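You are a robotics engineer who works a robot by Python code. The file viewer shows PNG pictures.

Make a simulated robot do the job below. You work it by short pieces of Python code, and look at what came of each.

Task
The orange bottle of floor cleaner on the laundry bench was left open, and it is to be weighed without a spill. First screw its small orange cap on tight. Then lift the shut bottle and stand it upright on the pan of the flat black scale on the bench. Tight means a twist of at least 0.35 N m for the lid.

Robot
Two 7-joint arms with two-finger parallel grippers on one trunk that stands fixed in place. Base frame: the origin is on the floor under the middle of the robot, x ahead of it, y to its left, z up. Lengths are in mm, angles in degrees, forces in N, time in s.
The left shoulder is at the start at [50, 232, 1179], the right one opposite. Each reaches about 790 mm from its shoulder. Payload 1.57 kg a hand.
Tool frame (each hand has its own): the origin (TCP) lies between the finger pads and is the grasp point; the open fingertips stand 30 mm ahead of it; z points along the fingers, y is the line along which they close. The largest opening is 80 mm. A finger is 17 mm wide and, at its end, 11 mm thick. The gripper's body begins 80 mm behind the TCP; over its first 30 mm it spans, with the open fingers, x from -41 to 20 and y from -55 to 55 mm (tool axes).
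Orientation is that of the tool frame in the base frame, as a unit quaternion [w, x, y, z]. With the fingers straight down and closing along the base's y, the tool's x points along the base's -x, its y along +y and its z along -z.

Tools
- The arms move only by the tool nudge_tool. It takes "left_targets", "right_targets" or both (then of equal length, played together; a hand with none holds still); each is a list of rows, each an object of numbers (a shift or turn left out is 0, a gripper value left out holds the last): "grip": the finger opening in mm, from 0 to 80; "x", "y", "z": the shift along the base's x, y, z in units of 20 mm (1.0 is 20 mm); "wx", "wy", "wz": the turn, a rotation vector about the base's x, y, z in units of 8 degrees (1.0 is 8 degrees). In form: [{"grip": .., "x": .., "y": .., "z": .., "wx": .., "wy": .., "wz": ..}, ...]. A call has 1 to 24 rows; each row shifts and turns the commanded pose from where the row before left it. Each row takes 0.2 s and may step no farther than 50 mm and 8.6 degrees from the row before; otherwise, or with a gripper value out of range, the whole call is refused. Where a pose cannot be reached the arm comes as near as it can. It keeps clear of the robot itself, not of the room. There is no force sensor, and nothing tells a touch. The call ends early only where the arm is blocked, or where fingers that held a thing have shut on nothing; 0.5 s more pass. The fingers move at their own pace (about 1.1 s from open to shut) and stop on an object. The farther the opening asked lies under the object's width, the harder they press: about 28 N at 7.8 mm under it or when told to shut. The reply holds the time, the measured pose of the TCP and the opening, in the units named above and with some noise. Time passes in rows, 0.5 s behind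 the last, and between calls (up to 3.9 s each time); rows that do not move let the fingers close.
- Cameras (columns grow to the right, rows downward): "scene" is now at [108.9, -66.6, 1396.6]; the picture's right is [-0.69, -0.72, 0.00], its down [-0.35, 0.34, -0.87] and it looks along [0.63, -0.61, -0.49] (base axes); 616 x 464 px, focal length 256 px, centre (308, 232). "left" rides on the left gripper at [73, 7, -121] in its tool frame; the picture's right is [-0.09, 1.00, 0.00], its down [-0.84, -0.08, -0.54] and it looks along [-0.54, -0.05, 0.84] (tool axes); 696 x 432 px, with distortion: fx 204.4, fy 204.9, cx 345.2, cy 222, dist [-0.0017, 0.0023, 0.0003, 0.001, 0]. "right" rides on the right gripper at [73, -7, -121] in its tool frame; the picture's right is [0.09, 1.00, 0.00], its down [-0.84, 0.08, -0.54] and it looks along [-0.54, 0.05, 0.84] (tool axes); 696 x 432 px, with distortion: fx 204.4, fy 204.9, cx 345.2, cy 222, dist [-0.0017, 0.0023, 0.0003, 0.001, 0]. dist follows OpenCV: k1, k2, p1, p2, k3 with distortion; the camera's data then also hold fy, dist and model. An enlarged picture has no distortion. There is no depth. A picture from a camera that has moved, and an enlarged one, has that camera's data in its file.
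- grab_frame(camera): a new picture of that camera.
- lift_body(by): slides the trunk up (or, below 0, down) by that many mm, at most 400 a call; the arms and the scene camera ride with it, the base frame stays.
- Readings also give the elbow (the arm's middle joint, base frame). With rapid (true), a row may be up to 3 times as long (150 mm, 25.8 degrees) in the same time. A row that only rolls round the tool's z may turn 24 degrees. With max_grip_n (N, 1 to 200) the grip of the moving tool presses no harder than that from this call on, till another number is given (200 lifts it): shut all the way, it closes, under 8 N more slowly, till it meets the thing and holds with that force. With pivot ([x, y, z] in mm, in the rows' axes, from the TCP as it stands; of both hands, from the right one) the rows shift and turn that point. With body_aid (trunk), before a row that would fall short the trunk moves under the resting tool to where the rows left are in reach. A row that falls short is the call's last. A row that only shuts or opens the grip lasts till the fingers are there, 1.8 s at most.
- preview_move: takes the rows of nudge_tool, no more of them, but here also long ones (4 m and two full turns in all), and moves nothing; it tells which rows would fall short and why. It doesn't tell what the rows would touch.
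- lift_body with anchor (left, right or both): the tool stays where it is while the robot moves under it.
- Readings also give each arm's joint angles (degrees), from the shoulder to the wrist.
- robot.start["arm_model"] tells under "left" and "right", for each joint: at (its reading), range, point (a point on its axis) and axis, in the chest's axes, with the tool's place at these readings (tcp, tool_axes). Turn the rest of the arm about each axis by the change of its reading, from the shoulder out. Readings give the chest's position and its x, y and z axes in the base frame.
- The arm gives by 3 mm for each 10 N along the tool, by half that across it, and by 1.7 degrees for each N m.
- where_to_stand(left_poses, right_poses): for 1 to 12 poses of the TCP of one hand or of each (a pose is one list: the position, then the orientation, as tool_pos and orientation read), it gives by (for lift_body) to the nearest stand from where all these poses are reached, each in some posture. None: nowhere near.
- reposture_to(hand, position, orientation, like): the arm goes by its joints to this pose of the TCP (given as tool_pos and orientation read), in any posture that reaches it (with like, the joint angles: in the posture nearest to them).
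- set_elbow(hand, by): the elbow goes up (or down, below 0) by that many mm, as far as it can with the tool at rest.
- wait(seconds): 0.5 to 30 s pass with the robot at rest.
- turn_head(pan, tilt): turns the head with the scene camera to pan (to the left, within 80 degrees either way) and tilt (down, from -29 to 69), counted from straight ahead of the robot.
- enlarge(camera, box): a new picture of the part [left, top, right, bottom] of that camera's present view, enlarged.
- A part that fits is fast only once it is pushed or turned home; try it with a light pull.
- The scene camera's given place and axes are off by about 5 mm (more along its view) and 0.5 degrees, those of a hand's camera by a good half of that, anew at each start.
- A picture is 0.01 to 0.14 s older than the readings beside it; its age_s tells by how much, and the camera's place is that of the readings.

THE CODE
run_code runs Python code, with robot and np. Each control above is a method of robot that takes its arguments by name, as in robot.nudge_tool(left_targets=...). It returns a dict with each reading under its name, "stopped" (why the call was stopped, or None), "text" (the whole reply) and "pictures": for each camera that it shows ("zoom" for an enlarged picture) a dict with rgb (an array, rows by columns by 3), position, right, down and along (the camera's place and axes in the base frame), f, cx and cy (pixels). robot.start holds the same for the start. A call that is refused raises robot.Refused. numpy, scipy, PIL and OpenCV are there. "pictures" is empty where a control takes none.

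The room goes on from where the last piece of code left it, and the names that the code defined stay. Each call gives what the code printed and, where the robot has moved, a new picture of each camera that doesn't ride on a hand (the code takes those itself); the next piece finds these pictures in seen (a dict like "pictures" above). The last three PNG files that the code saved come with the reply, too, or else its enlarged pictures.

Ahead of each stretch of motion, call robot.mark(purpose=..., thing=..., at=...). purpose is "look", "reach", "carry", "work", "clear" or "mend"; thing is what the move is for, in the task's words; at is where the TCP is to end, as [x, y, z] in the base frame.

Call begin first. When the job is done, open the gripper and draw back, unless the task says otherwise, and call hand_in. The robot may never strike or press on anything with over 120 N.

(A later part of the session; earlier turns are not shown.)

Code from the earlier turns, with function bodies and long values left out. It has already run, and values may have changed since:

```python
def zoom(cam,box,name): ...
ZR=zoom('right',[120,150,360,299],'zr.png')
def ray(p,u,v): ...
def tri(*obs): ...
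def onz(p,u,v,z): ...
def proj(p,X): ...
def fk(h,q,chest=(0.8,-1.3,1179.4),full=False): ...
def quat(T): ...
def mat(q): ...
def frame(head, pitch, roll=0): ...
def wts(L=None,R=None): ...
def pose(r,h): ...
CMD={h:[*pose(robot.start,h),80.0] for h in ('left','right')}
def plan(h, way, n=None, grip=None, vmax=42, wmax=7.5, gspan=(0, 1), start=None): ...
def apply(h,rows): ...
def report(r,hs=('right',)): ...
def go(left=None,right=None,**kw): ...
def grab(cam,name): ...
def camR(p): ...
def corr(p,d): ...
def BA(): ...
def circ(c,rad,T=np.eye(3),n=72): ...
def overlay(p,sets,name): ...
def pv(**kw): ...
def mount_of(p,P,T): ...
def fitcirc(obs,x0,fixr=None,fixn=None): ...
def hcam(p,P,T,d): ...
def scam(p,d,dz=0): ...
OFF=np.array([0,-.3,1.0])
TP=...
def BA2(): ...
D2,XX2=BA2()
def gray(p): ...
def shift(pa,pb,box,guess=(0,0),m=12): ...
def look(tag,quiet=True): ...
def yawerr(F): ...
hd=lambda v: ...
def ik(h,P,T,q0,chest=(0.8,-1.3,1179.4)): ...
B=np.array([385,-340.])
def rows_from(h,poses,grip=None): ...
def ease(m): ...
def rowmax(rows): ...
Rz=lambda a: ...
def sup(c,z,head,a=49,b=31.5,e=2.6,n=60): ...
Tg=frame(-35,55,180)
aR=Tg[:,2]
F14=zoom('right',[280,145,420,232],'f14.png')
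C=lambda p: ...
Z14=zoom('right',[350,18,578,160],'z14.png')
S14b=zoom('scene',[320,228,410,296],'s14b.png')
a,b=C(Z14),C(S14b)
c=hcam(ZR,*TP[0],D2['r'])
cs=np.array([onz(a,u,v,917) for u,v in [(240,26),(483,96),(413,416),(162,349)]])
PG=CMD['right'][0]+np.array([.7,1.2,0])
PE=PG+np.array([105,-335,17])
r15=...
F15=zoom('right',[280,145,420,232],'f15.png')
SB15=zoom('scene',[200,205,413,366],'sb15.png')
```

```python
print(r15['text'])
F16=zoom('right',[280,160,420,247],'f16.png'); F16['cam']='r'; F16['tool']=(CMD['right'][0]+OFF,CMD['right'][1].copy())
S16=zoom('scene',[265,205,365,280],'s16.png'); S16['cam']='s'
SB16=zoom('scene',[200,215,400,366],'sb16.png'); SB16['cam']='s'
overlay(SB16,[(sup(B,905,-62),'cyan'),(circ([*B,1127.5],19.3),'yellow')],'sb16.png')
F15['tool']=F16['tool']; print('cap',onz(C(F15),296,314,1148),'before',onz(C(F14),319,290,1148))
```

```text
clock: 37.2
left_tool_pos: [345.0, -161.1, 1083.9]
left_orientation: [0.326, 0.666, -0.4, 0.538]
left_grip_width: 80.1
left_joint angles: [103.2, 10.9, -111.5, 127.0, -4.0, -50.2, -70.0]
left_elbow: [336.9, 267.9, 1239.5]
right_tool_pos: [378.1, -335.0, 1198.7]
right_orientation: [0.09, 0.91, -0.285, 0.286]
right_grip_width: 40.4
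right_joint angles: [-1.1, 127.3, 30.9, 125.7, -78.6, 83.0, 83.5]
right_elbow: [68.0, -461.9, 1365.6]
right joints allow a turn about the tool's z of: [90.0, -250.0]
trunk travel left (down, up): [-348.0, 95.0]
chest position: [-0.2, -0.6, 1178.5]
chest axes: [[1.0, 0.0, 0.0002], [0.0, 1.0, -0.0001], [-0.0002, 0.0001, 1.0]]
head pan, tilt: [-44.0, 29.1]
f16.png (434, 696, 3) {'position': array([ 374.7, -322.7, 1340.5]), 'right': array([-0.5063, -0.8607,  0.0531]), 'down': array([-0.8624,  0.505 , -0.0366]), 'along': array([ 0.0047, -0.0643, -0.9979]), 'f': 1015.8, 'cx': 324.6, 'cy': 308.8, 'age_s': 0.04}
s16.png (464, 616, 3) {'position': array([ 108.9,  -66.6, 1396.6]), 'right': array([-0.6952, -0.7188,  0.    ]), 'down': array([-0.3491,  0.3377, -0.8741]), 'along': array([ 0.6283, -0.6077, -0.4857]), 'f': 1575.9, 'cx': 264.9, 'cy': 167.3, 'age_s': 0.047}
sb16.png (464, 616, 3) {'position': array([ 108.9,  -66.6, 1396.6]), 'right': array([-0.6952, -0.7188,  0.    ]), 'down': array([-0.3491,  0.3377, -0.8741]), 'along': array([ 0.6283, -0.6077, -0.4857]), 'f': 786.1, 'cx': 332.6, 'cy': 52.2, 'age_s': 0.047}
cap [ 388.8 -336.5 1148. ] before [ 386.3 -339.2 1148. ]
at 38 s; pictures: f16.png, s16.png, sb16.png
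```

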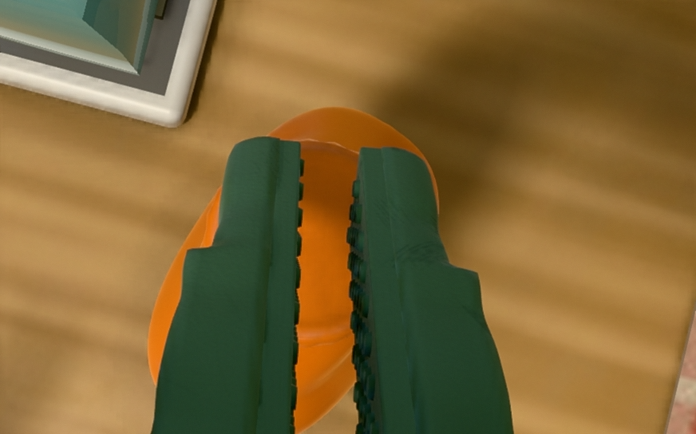

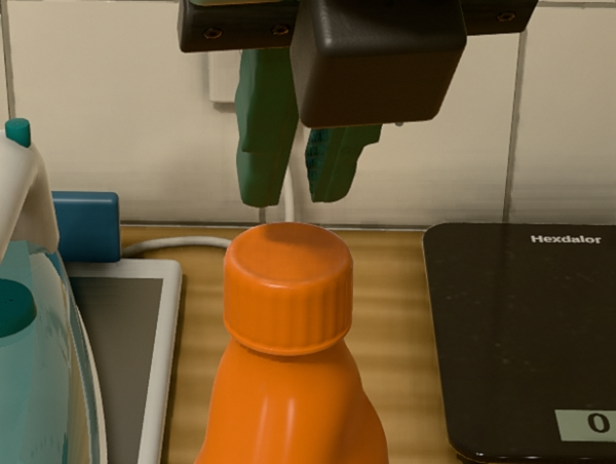

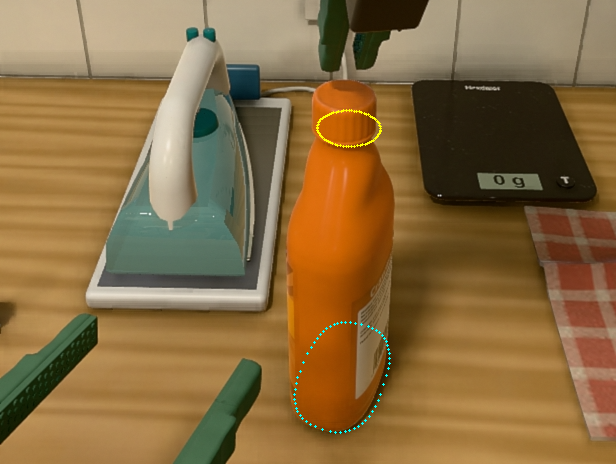

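```python
capc=np.array([387.9,-337.6,1144.5]); PG=capc-17.5*aR-OFF
robot.mark(purpose='mend',thing='shut bottle',at=[float(a) for a in PG])
r=go(right=[dict(grip=56)])
assert r['right_grip_width']>52
r17=go(right=plan('right',[(PG,Tg)],n=4))
F17=zoom('right',[280,145,420,232],'f17.png'); F17['cam']='r'; F17['tool']=(CMD['right'][0]+OFF,CMD['right'][1].copy())
overlay(F17,[(circ([*capc[:2],1149],19.3),'yellow')],'f17.png')
S17=zoom('scene',[265,205,365,280],'s17.png'); S17['cam']='s'
```

```text
right t 39.0 stopped None pos [ 378.3 -335.3 1196.7] err [ 1.  -2.6 -0.5] roterr [0.02 0.1  0.21] grip 56.2 q [-1.1, 127.3, 30.9, 125.8, -78.7, 83.0, 83.6] elbow [71.1, -461.5, 1366.1] chest [-0.0, -0.7, 1178.5]
right t 40.3 stopped None pos [ 380.2 -332.6 1158.2] err [ 0.5 -1.1  0.4] roterr [-0.09  0.13  0.17] grip 56.2 q [-4.0, 126.3, 27.7, 130.7, -84.3, 78.9, 89.0] elbow [79.6, -464.0, 1358.4] chest [-0.0, -0.7, 1178.5]
f17.png (434, 696, 3) {'position': array([ 377. , -322.8, 1301.3]), 'right': array([-0.5068, -0.8604,  0.0538]), 'down': array([-0.862 ,  0.5055, -0.0355]), 'along': array([ 0.0033, -0.0644, -0.9979]), 'f': 1015.8, 'cx': 324.6, 'cy': 383.4, 'age_s': 0.048}
s17.png (464, 616, 3) {'position': array([ 108.9,  -66.6, 1396.6]), 'right': array([-0.6952, -0.7188,  0.    ]), 'down': array([-0.3491,  0.3377, -0.8741]), 'along': array([ 0.6283, -0.6077, -0.4857]), 'f': 1575.9, 'cx': 264.9, 'cy': 167.3, 'age_s': 0.022}
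at 40 s; pictures: scene, f17.png, s17.png
```

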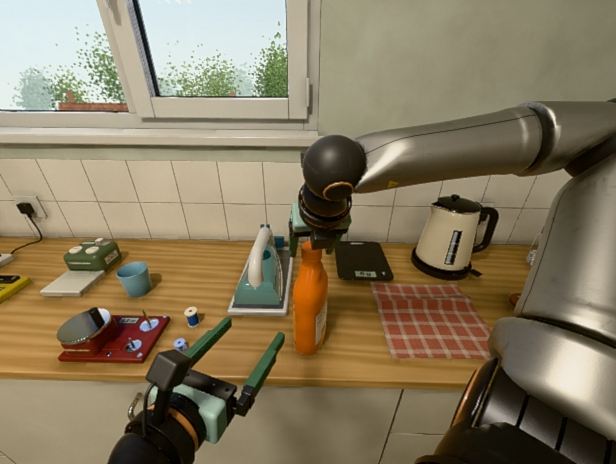

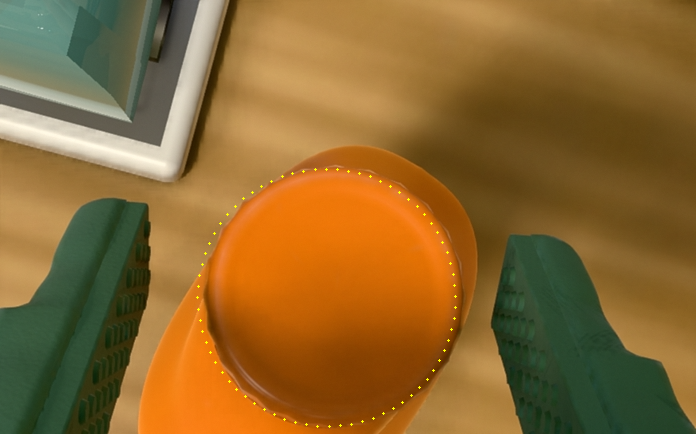

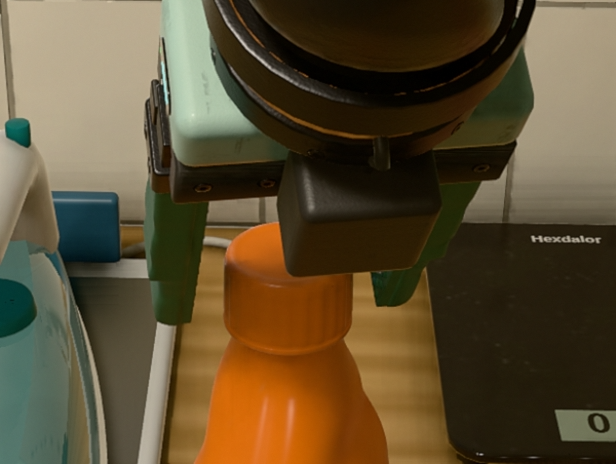

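```python
PG=CMD['right'][0].copy(); PE=PG+np.array([491-387.9,-674+337.6,17])
robot.mark(purpose='carry',thing='shut bottle',at=[float(a) for a in PE])
r18=go(right=[dict(grip=0)])
F18=zoom('right',[280,145,420,232],'f18.png'); F18['cam']='r'
if 36<r18['right_grip_width']<39.6:
    r19=go(right=[dict(z=dz/20) for dz in (3,6,10,11,8,4)])
    F19=zoom('right',[280,145,420,232],'f19.png'); F19['cam']='r'
    SB19=zoom('scene',[200,205,413,366],'sb19.png'); SB19['cam']='s'
    overlay(SB19,[(sup(capc,900+42-2+3,-63),'cyan'),(circ([*capc[:2],1127.5+40],19.3),'yellow')],'sb19.png')
    print('cap in hand',shift(F18,F19,(200,160,460,420)))
```

```text
right t 41.0 stopped None pos [ 380.  -333.  1158.4] err [ 0.3 -1.5  0.6] roterr [-0.09  0.13  0.17] grip 38.7 q [-4.0, 126.3, 27.7, 130.7, -84.3, 79.0, 89.0] elbow [79.6, -464.0, 1358.4] chest [-0.0, -0.8, 1178.5]
f18.png (434, 696, 3) {'position': array([ 376.8, -323.1, 1301.5]), 'right': array([-0.5074, -0.8601,  0.0542]), 'down': array([-0.8617,  0.5061, -0.0358]), 'along': array([ 0.0034, -0.0649, -0.9979]), 'f': 1015.8, 'cx': 324.6, 'cy': 383.4, 'age_s': 0.029}
right t 42.6 stopped None pos [ 381.4 -332.7 1200.4] err [ 1.7 -1.2  0.6] roterr [0.06 0.24 0.23] grip 38.7 q [-1.3, 128.3, 30.7, 124.8, -77.9, 82.4, 83.0] elbow [71.7, -456.4, 1368.8] chest [0.5, -1.1, 1178.5]
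f19.png (434, 696, 3) {'position': array([ 378.3, -322.9, 1341.4]), 'right': array([-0.5056, -0.8611,  0.0534]), 'down': array([-0.8628,  0.5044, -0.0331]), 'along': array([ 0.0016, -0.0628, -0.998 ]), 'f': 1015.8, 'cx': 324.6, 'cy': 383.4, 'age_s': 0.023}
sb19.png (464, 616, 3) {'position': array([ 109.5,  -67.2, 1396.5]), 'right': array([-6.952e-01, -7.188e-01,  1.000e-04]), 'down': array([-0.3496,  0.3381, -0.8737]), 'along': array([ 0.628 , -0.6075, -0.4864]), 'f': 737.3, 'cx': 312.3, 'cy': 77.8, 'age_s': 0.03}
cap in hand [ 0.1  -0.09  0.98]
at 43 s; pictures: scene, f18.png, f19.png, sb19.png
```

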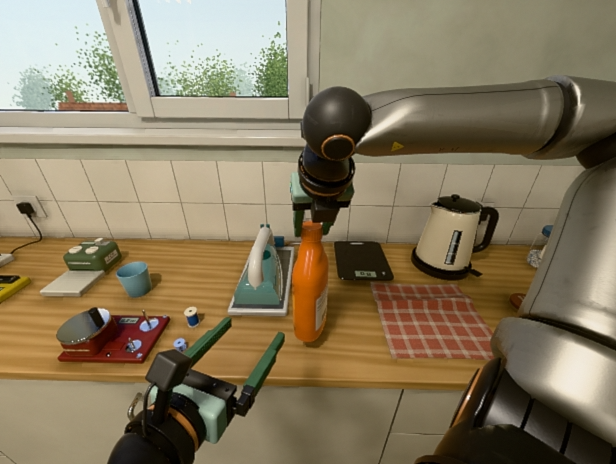

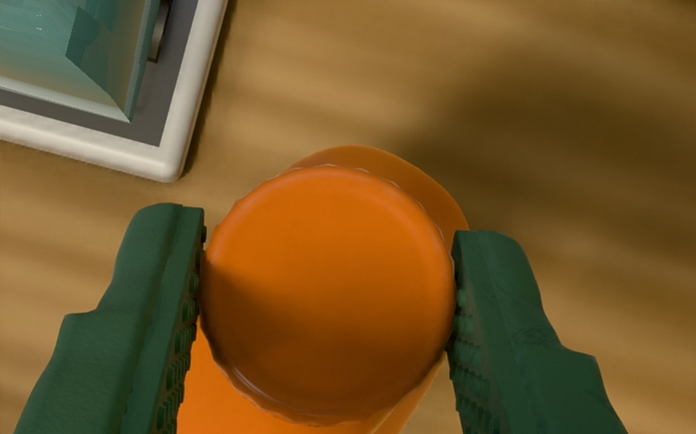

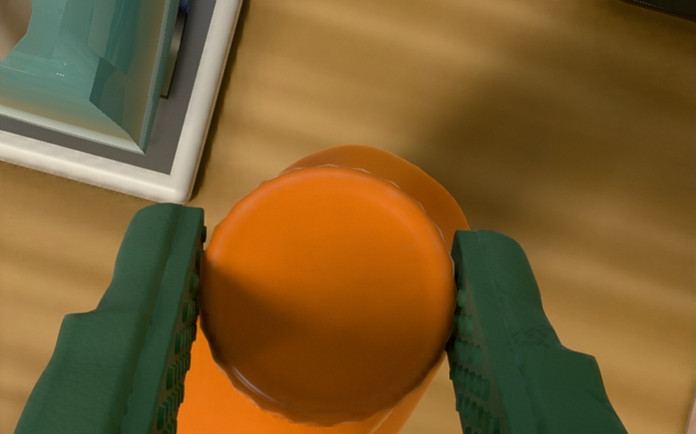

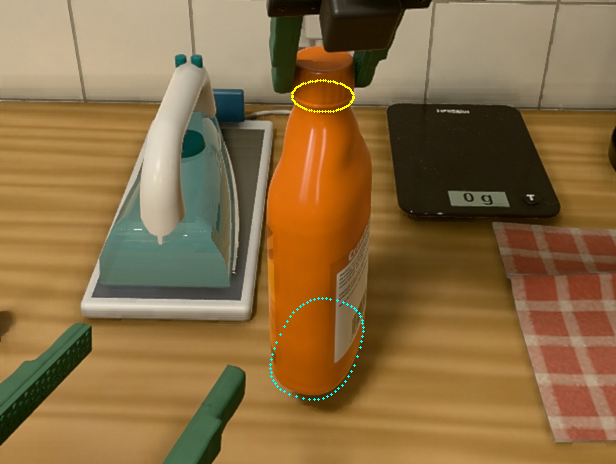

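```python
P0=CMD['right'][0].copy()
m=15; tt=np.arange(1,m+1)/m; s=0.5-0.5*np.cos(np.pi*tt)
poses=[(np.r_[P0[:2]+(PE[:2]-P0[:2])*si,P0[2]+10*np.sin(np.pi*ti)-8*ti**4],Tg) for si,ti in zip(s,tt)]
poses+=[(PE+[0,0,dz],Tg) for dz in (10,5,2,0)]
rowsR=rows_from('right',poses); print(rowmax(rowsR)); t=pv(right_targets=rowsR); print(t); assert t.startswith('every')
robot.mark(purpose='carry',thing='shut bottle',at=[float(a) for a in PE])
r20=go(right=rowsR)
R20=grab('right','r20.png')
S20=zoom('scene',[295,165,455,286],'s20.png'); S20['cam']='s'
S20b=zoom('scene',[320,228,410,296],'s20b.png'); S20b['cam']='s'
```

```text
(np.float64(36.77874290847854), np.float64(2.1405173474624795e-14))
every row is in reach
right t 46.7 stopped None pos [ 482.9 -669.  1176.6] err [ 0.1 -1.1  1.8] roterr [-0.12  0.03  0.18] grip 38.7 q [-24.6, 116.1, 23.4, 58.9, -78.2, 65.4, 17.7] elbow [122.0, -492.6, 1297.4] chest [0.2, -0.5, 1179.8]
s20.png (464, 616, 3) {'position': array([ 109.2,  -67.2, 1397.1]), 'right': array([-6.952e-01, -7.188e-01, -2.000e-04]), 'down': array([-0.3493,  0.3381, -0.8739]), 'along': array([ 0.6282, -0.6075, -0.4862]), 'f': 981.0, 'cx': 51.1, 'cy': 256.9, 'age_s': 0.049}
s20b.png (464, 616, 3) {'position': array([ 109.2,  -67.2, 1397.1]), 'right': array([-6.952e-01, -7.188e-01, -2.000e-04]), 'down': array([-0.3493,  0.3381, -0.8739]), 'along': array([ 0.6282, -0.6075, -0.4862]), 'f': 1745.7, 'cx': -80.9, 'cy': 27.3, 'age_s': 0.049}
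at 47 s; pictures: scene, r20.png, s20.png, s20b.png
```

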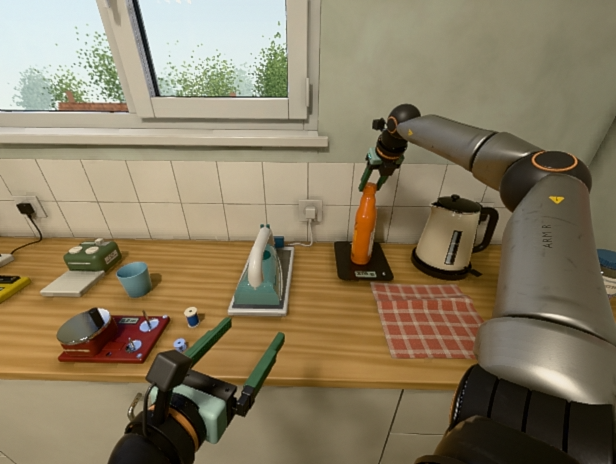

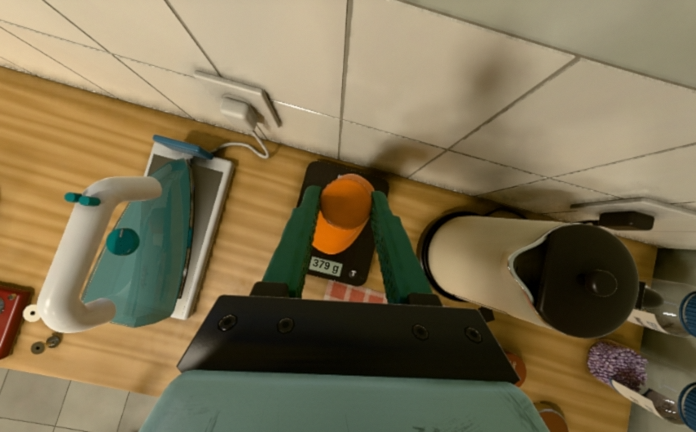

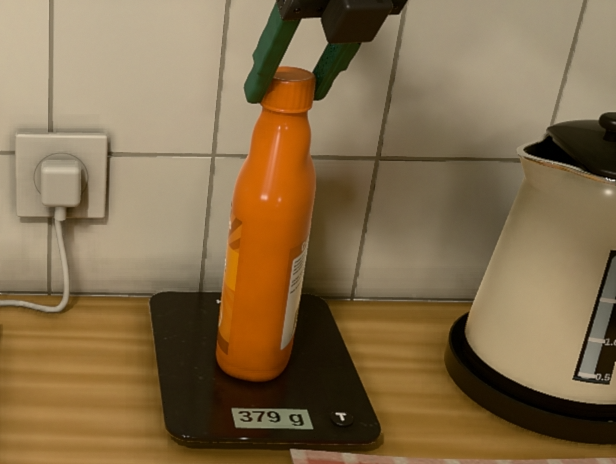

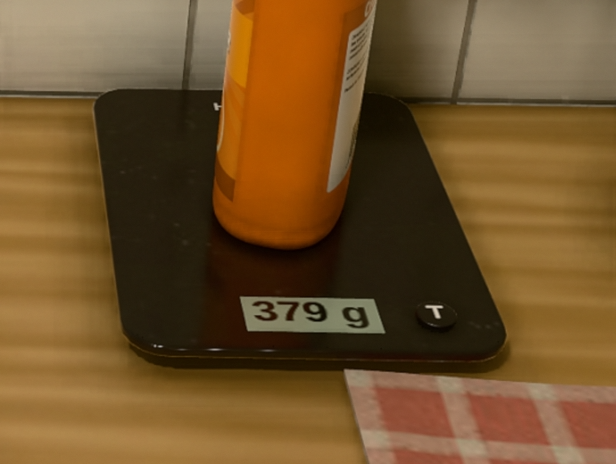

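```python
PC=PE+np.array([-85,95,85])
robot.mark(purpose='clear',thing='shut bottle',at=[float(a) for a in PC])
r=go(right=[dict(z=-1/20),dict(grip=80)])
assert r['right_grip_width']>55
r21=go(right=plan('right',[(PE-50*aR,Tg),(PC,Tg)],n=7))
R21=grab('right','r21.png')
S21=zoom('scene',[295,165,455,286],'s21.png')
S21b=zoom('scene',[340,175,400,220],'s21b.png')
```

```text
right t 47.8 stopped None pos [ 481.8 -669.6 1174.6] err [-1.  -1.7  0.8] roterr [-0.15 -0.07  0.19] grip 80.1 q [-24.3, 115.7, 23.1, 59.6, -78.6, 65.1, 18.1] elbow [121.6, -495.3, 1297.0] chest [-0.0, 0.0, 1179.7]
right t 49.7 stopped None pos [ 396.6 -573.9 1260.4] err [-1.2 -1.   0.6] roterr [-0.15 -0.07  0.19] grip 80.1 q [9.4, 110.3, 19.6, 87.2, -90.2, 90.1, 33.9] elbow [51.1, -508.2, 1289.1] chest [-1.3, 1.5, 1178.0]
s21.png (464, 616, 3) {'position': array([ 109. ,  -66.6, 1395.9]), 'right': array([-6.952e-01, -7.188e-01,  1.000e-04]), 'down': array([-0.3492,  0.3376, -0.8741]), 'along': array([ 0.6283, -0.6077, -0.4857]), 'f': 981.0, 'cx': 51.1, 'cy': 256.9, 'age_s': 0.022}
s21b.png (464, 616, 3) {'position': array([ 109. ,  -66.6, 1395.9]), 'right': array([-6.952e-01, -7.188e-01,  1.000e-04]), 'down': array([-0.3492,  0.3376, -0.8741]), 'along': array([ 0.6283, -0.6077, -0.4857]), 'f': 2626.5, 'cx': -328.5, 'cy': 586.2, 'age_s': 0.022}
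at 50 s; pictures: scene, r21.png, s21.png, s21b.png
```

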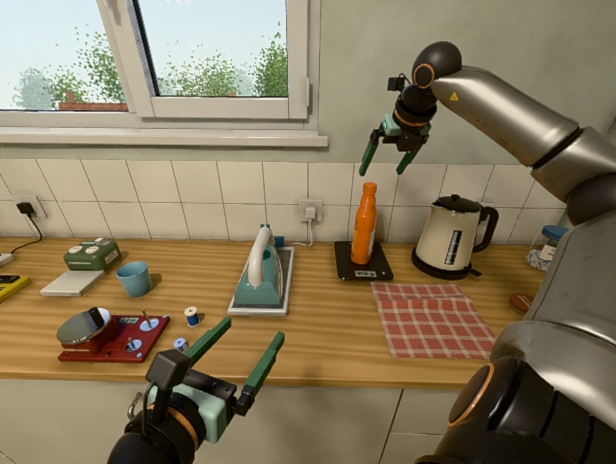

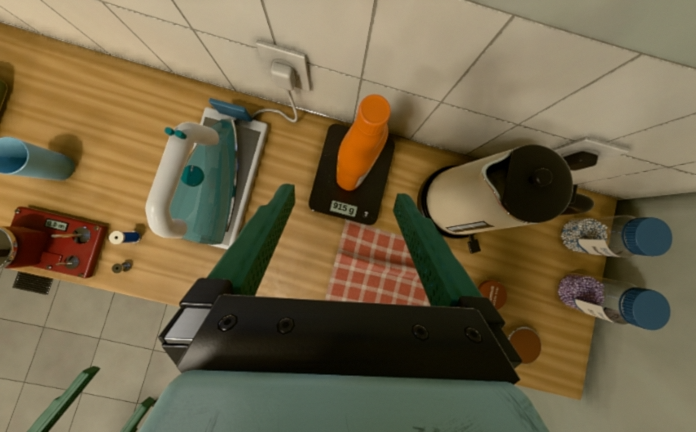

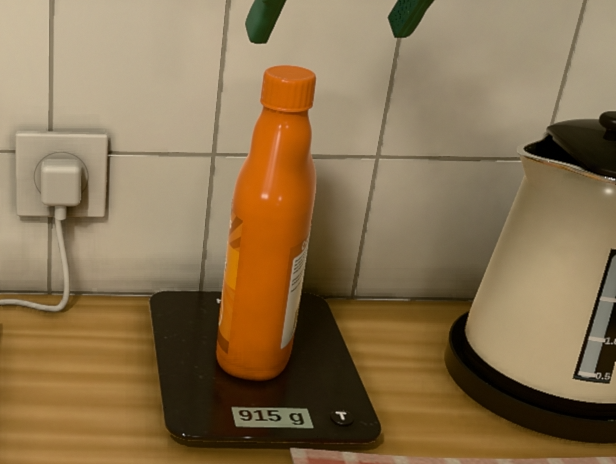

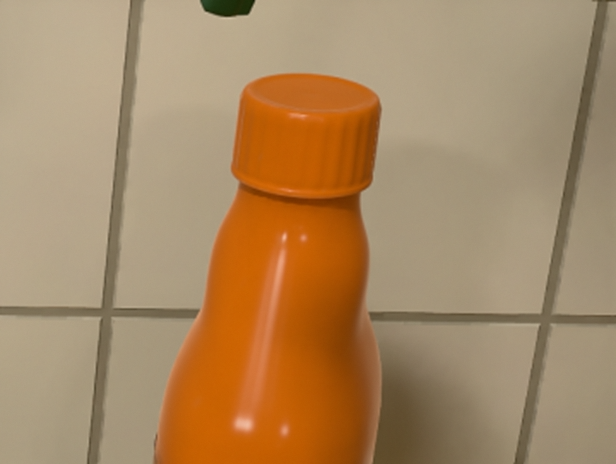

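Request:
hand_in()

```text
Handed in.
```

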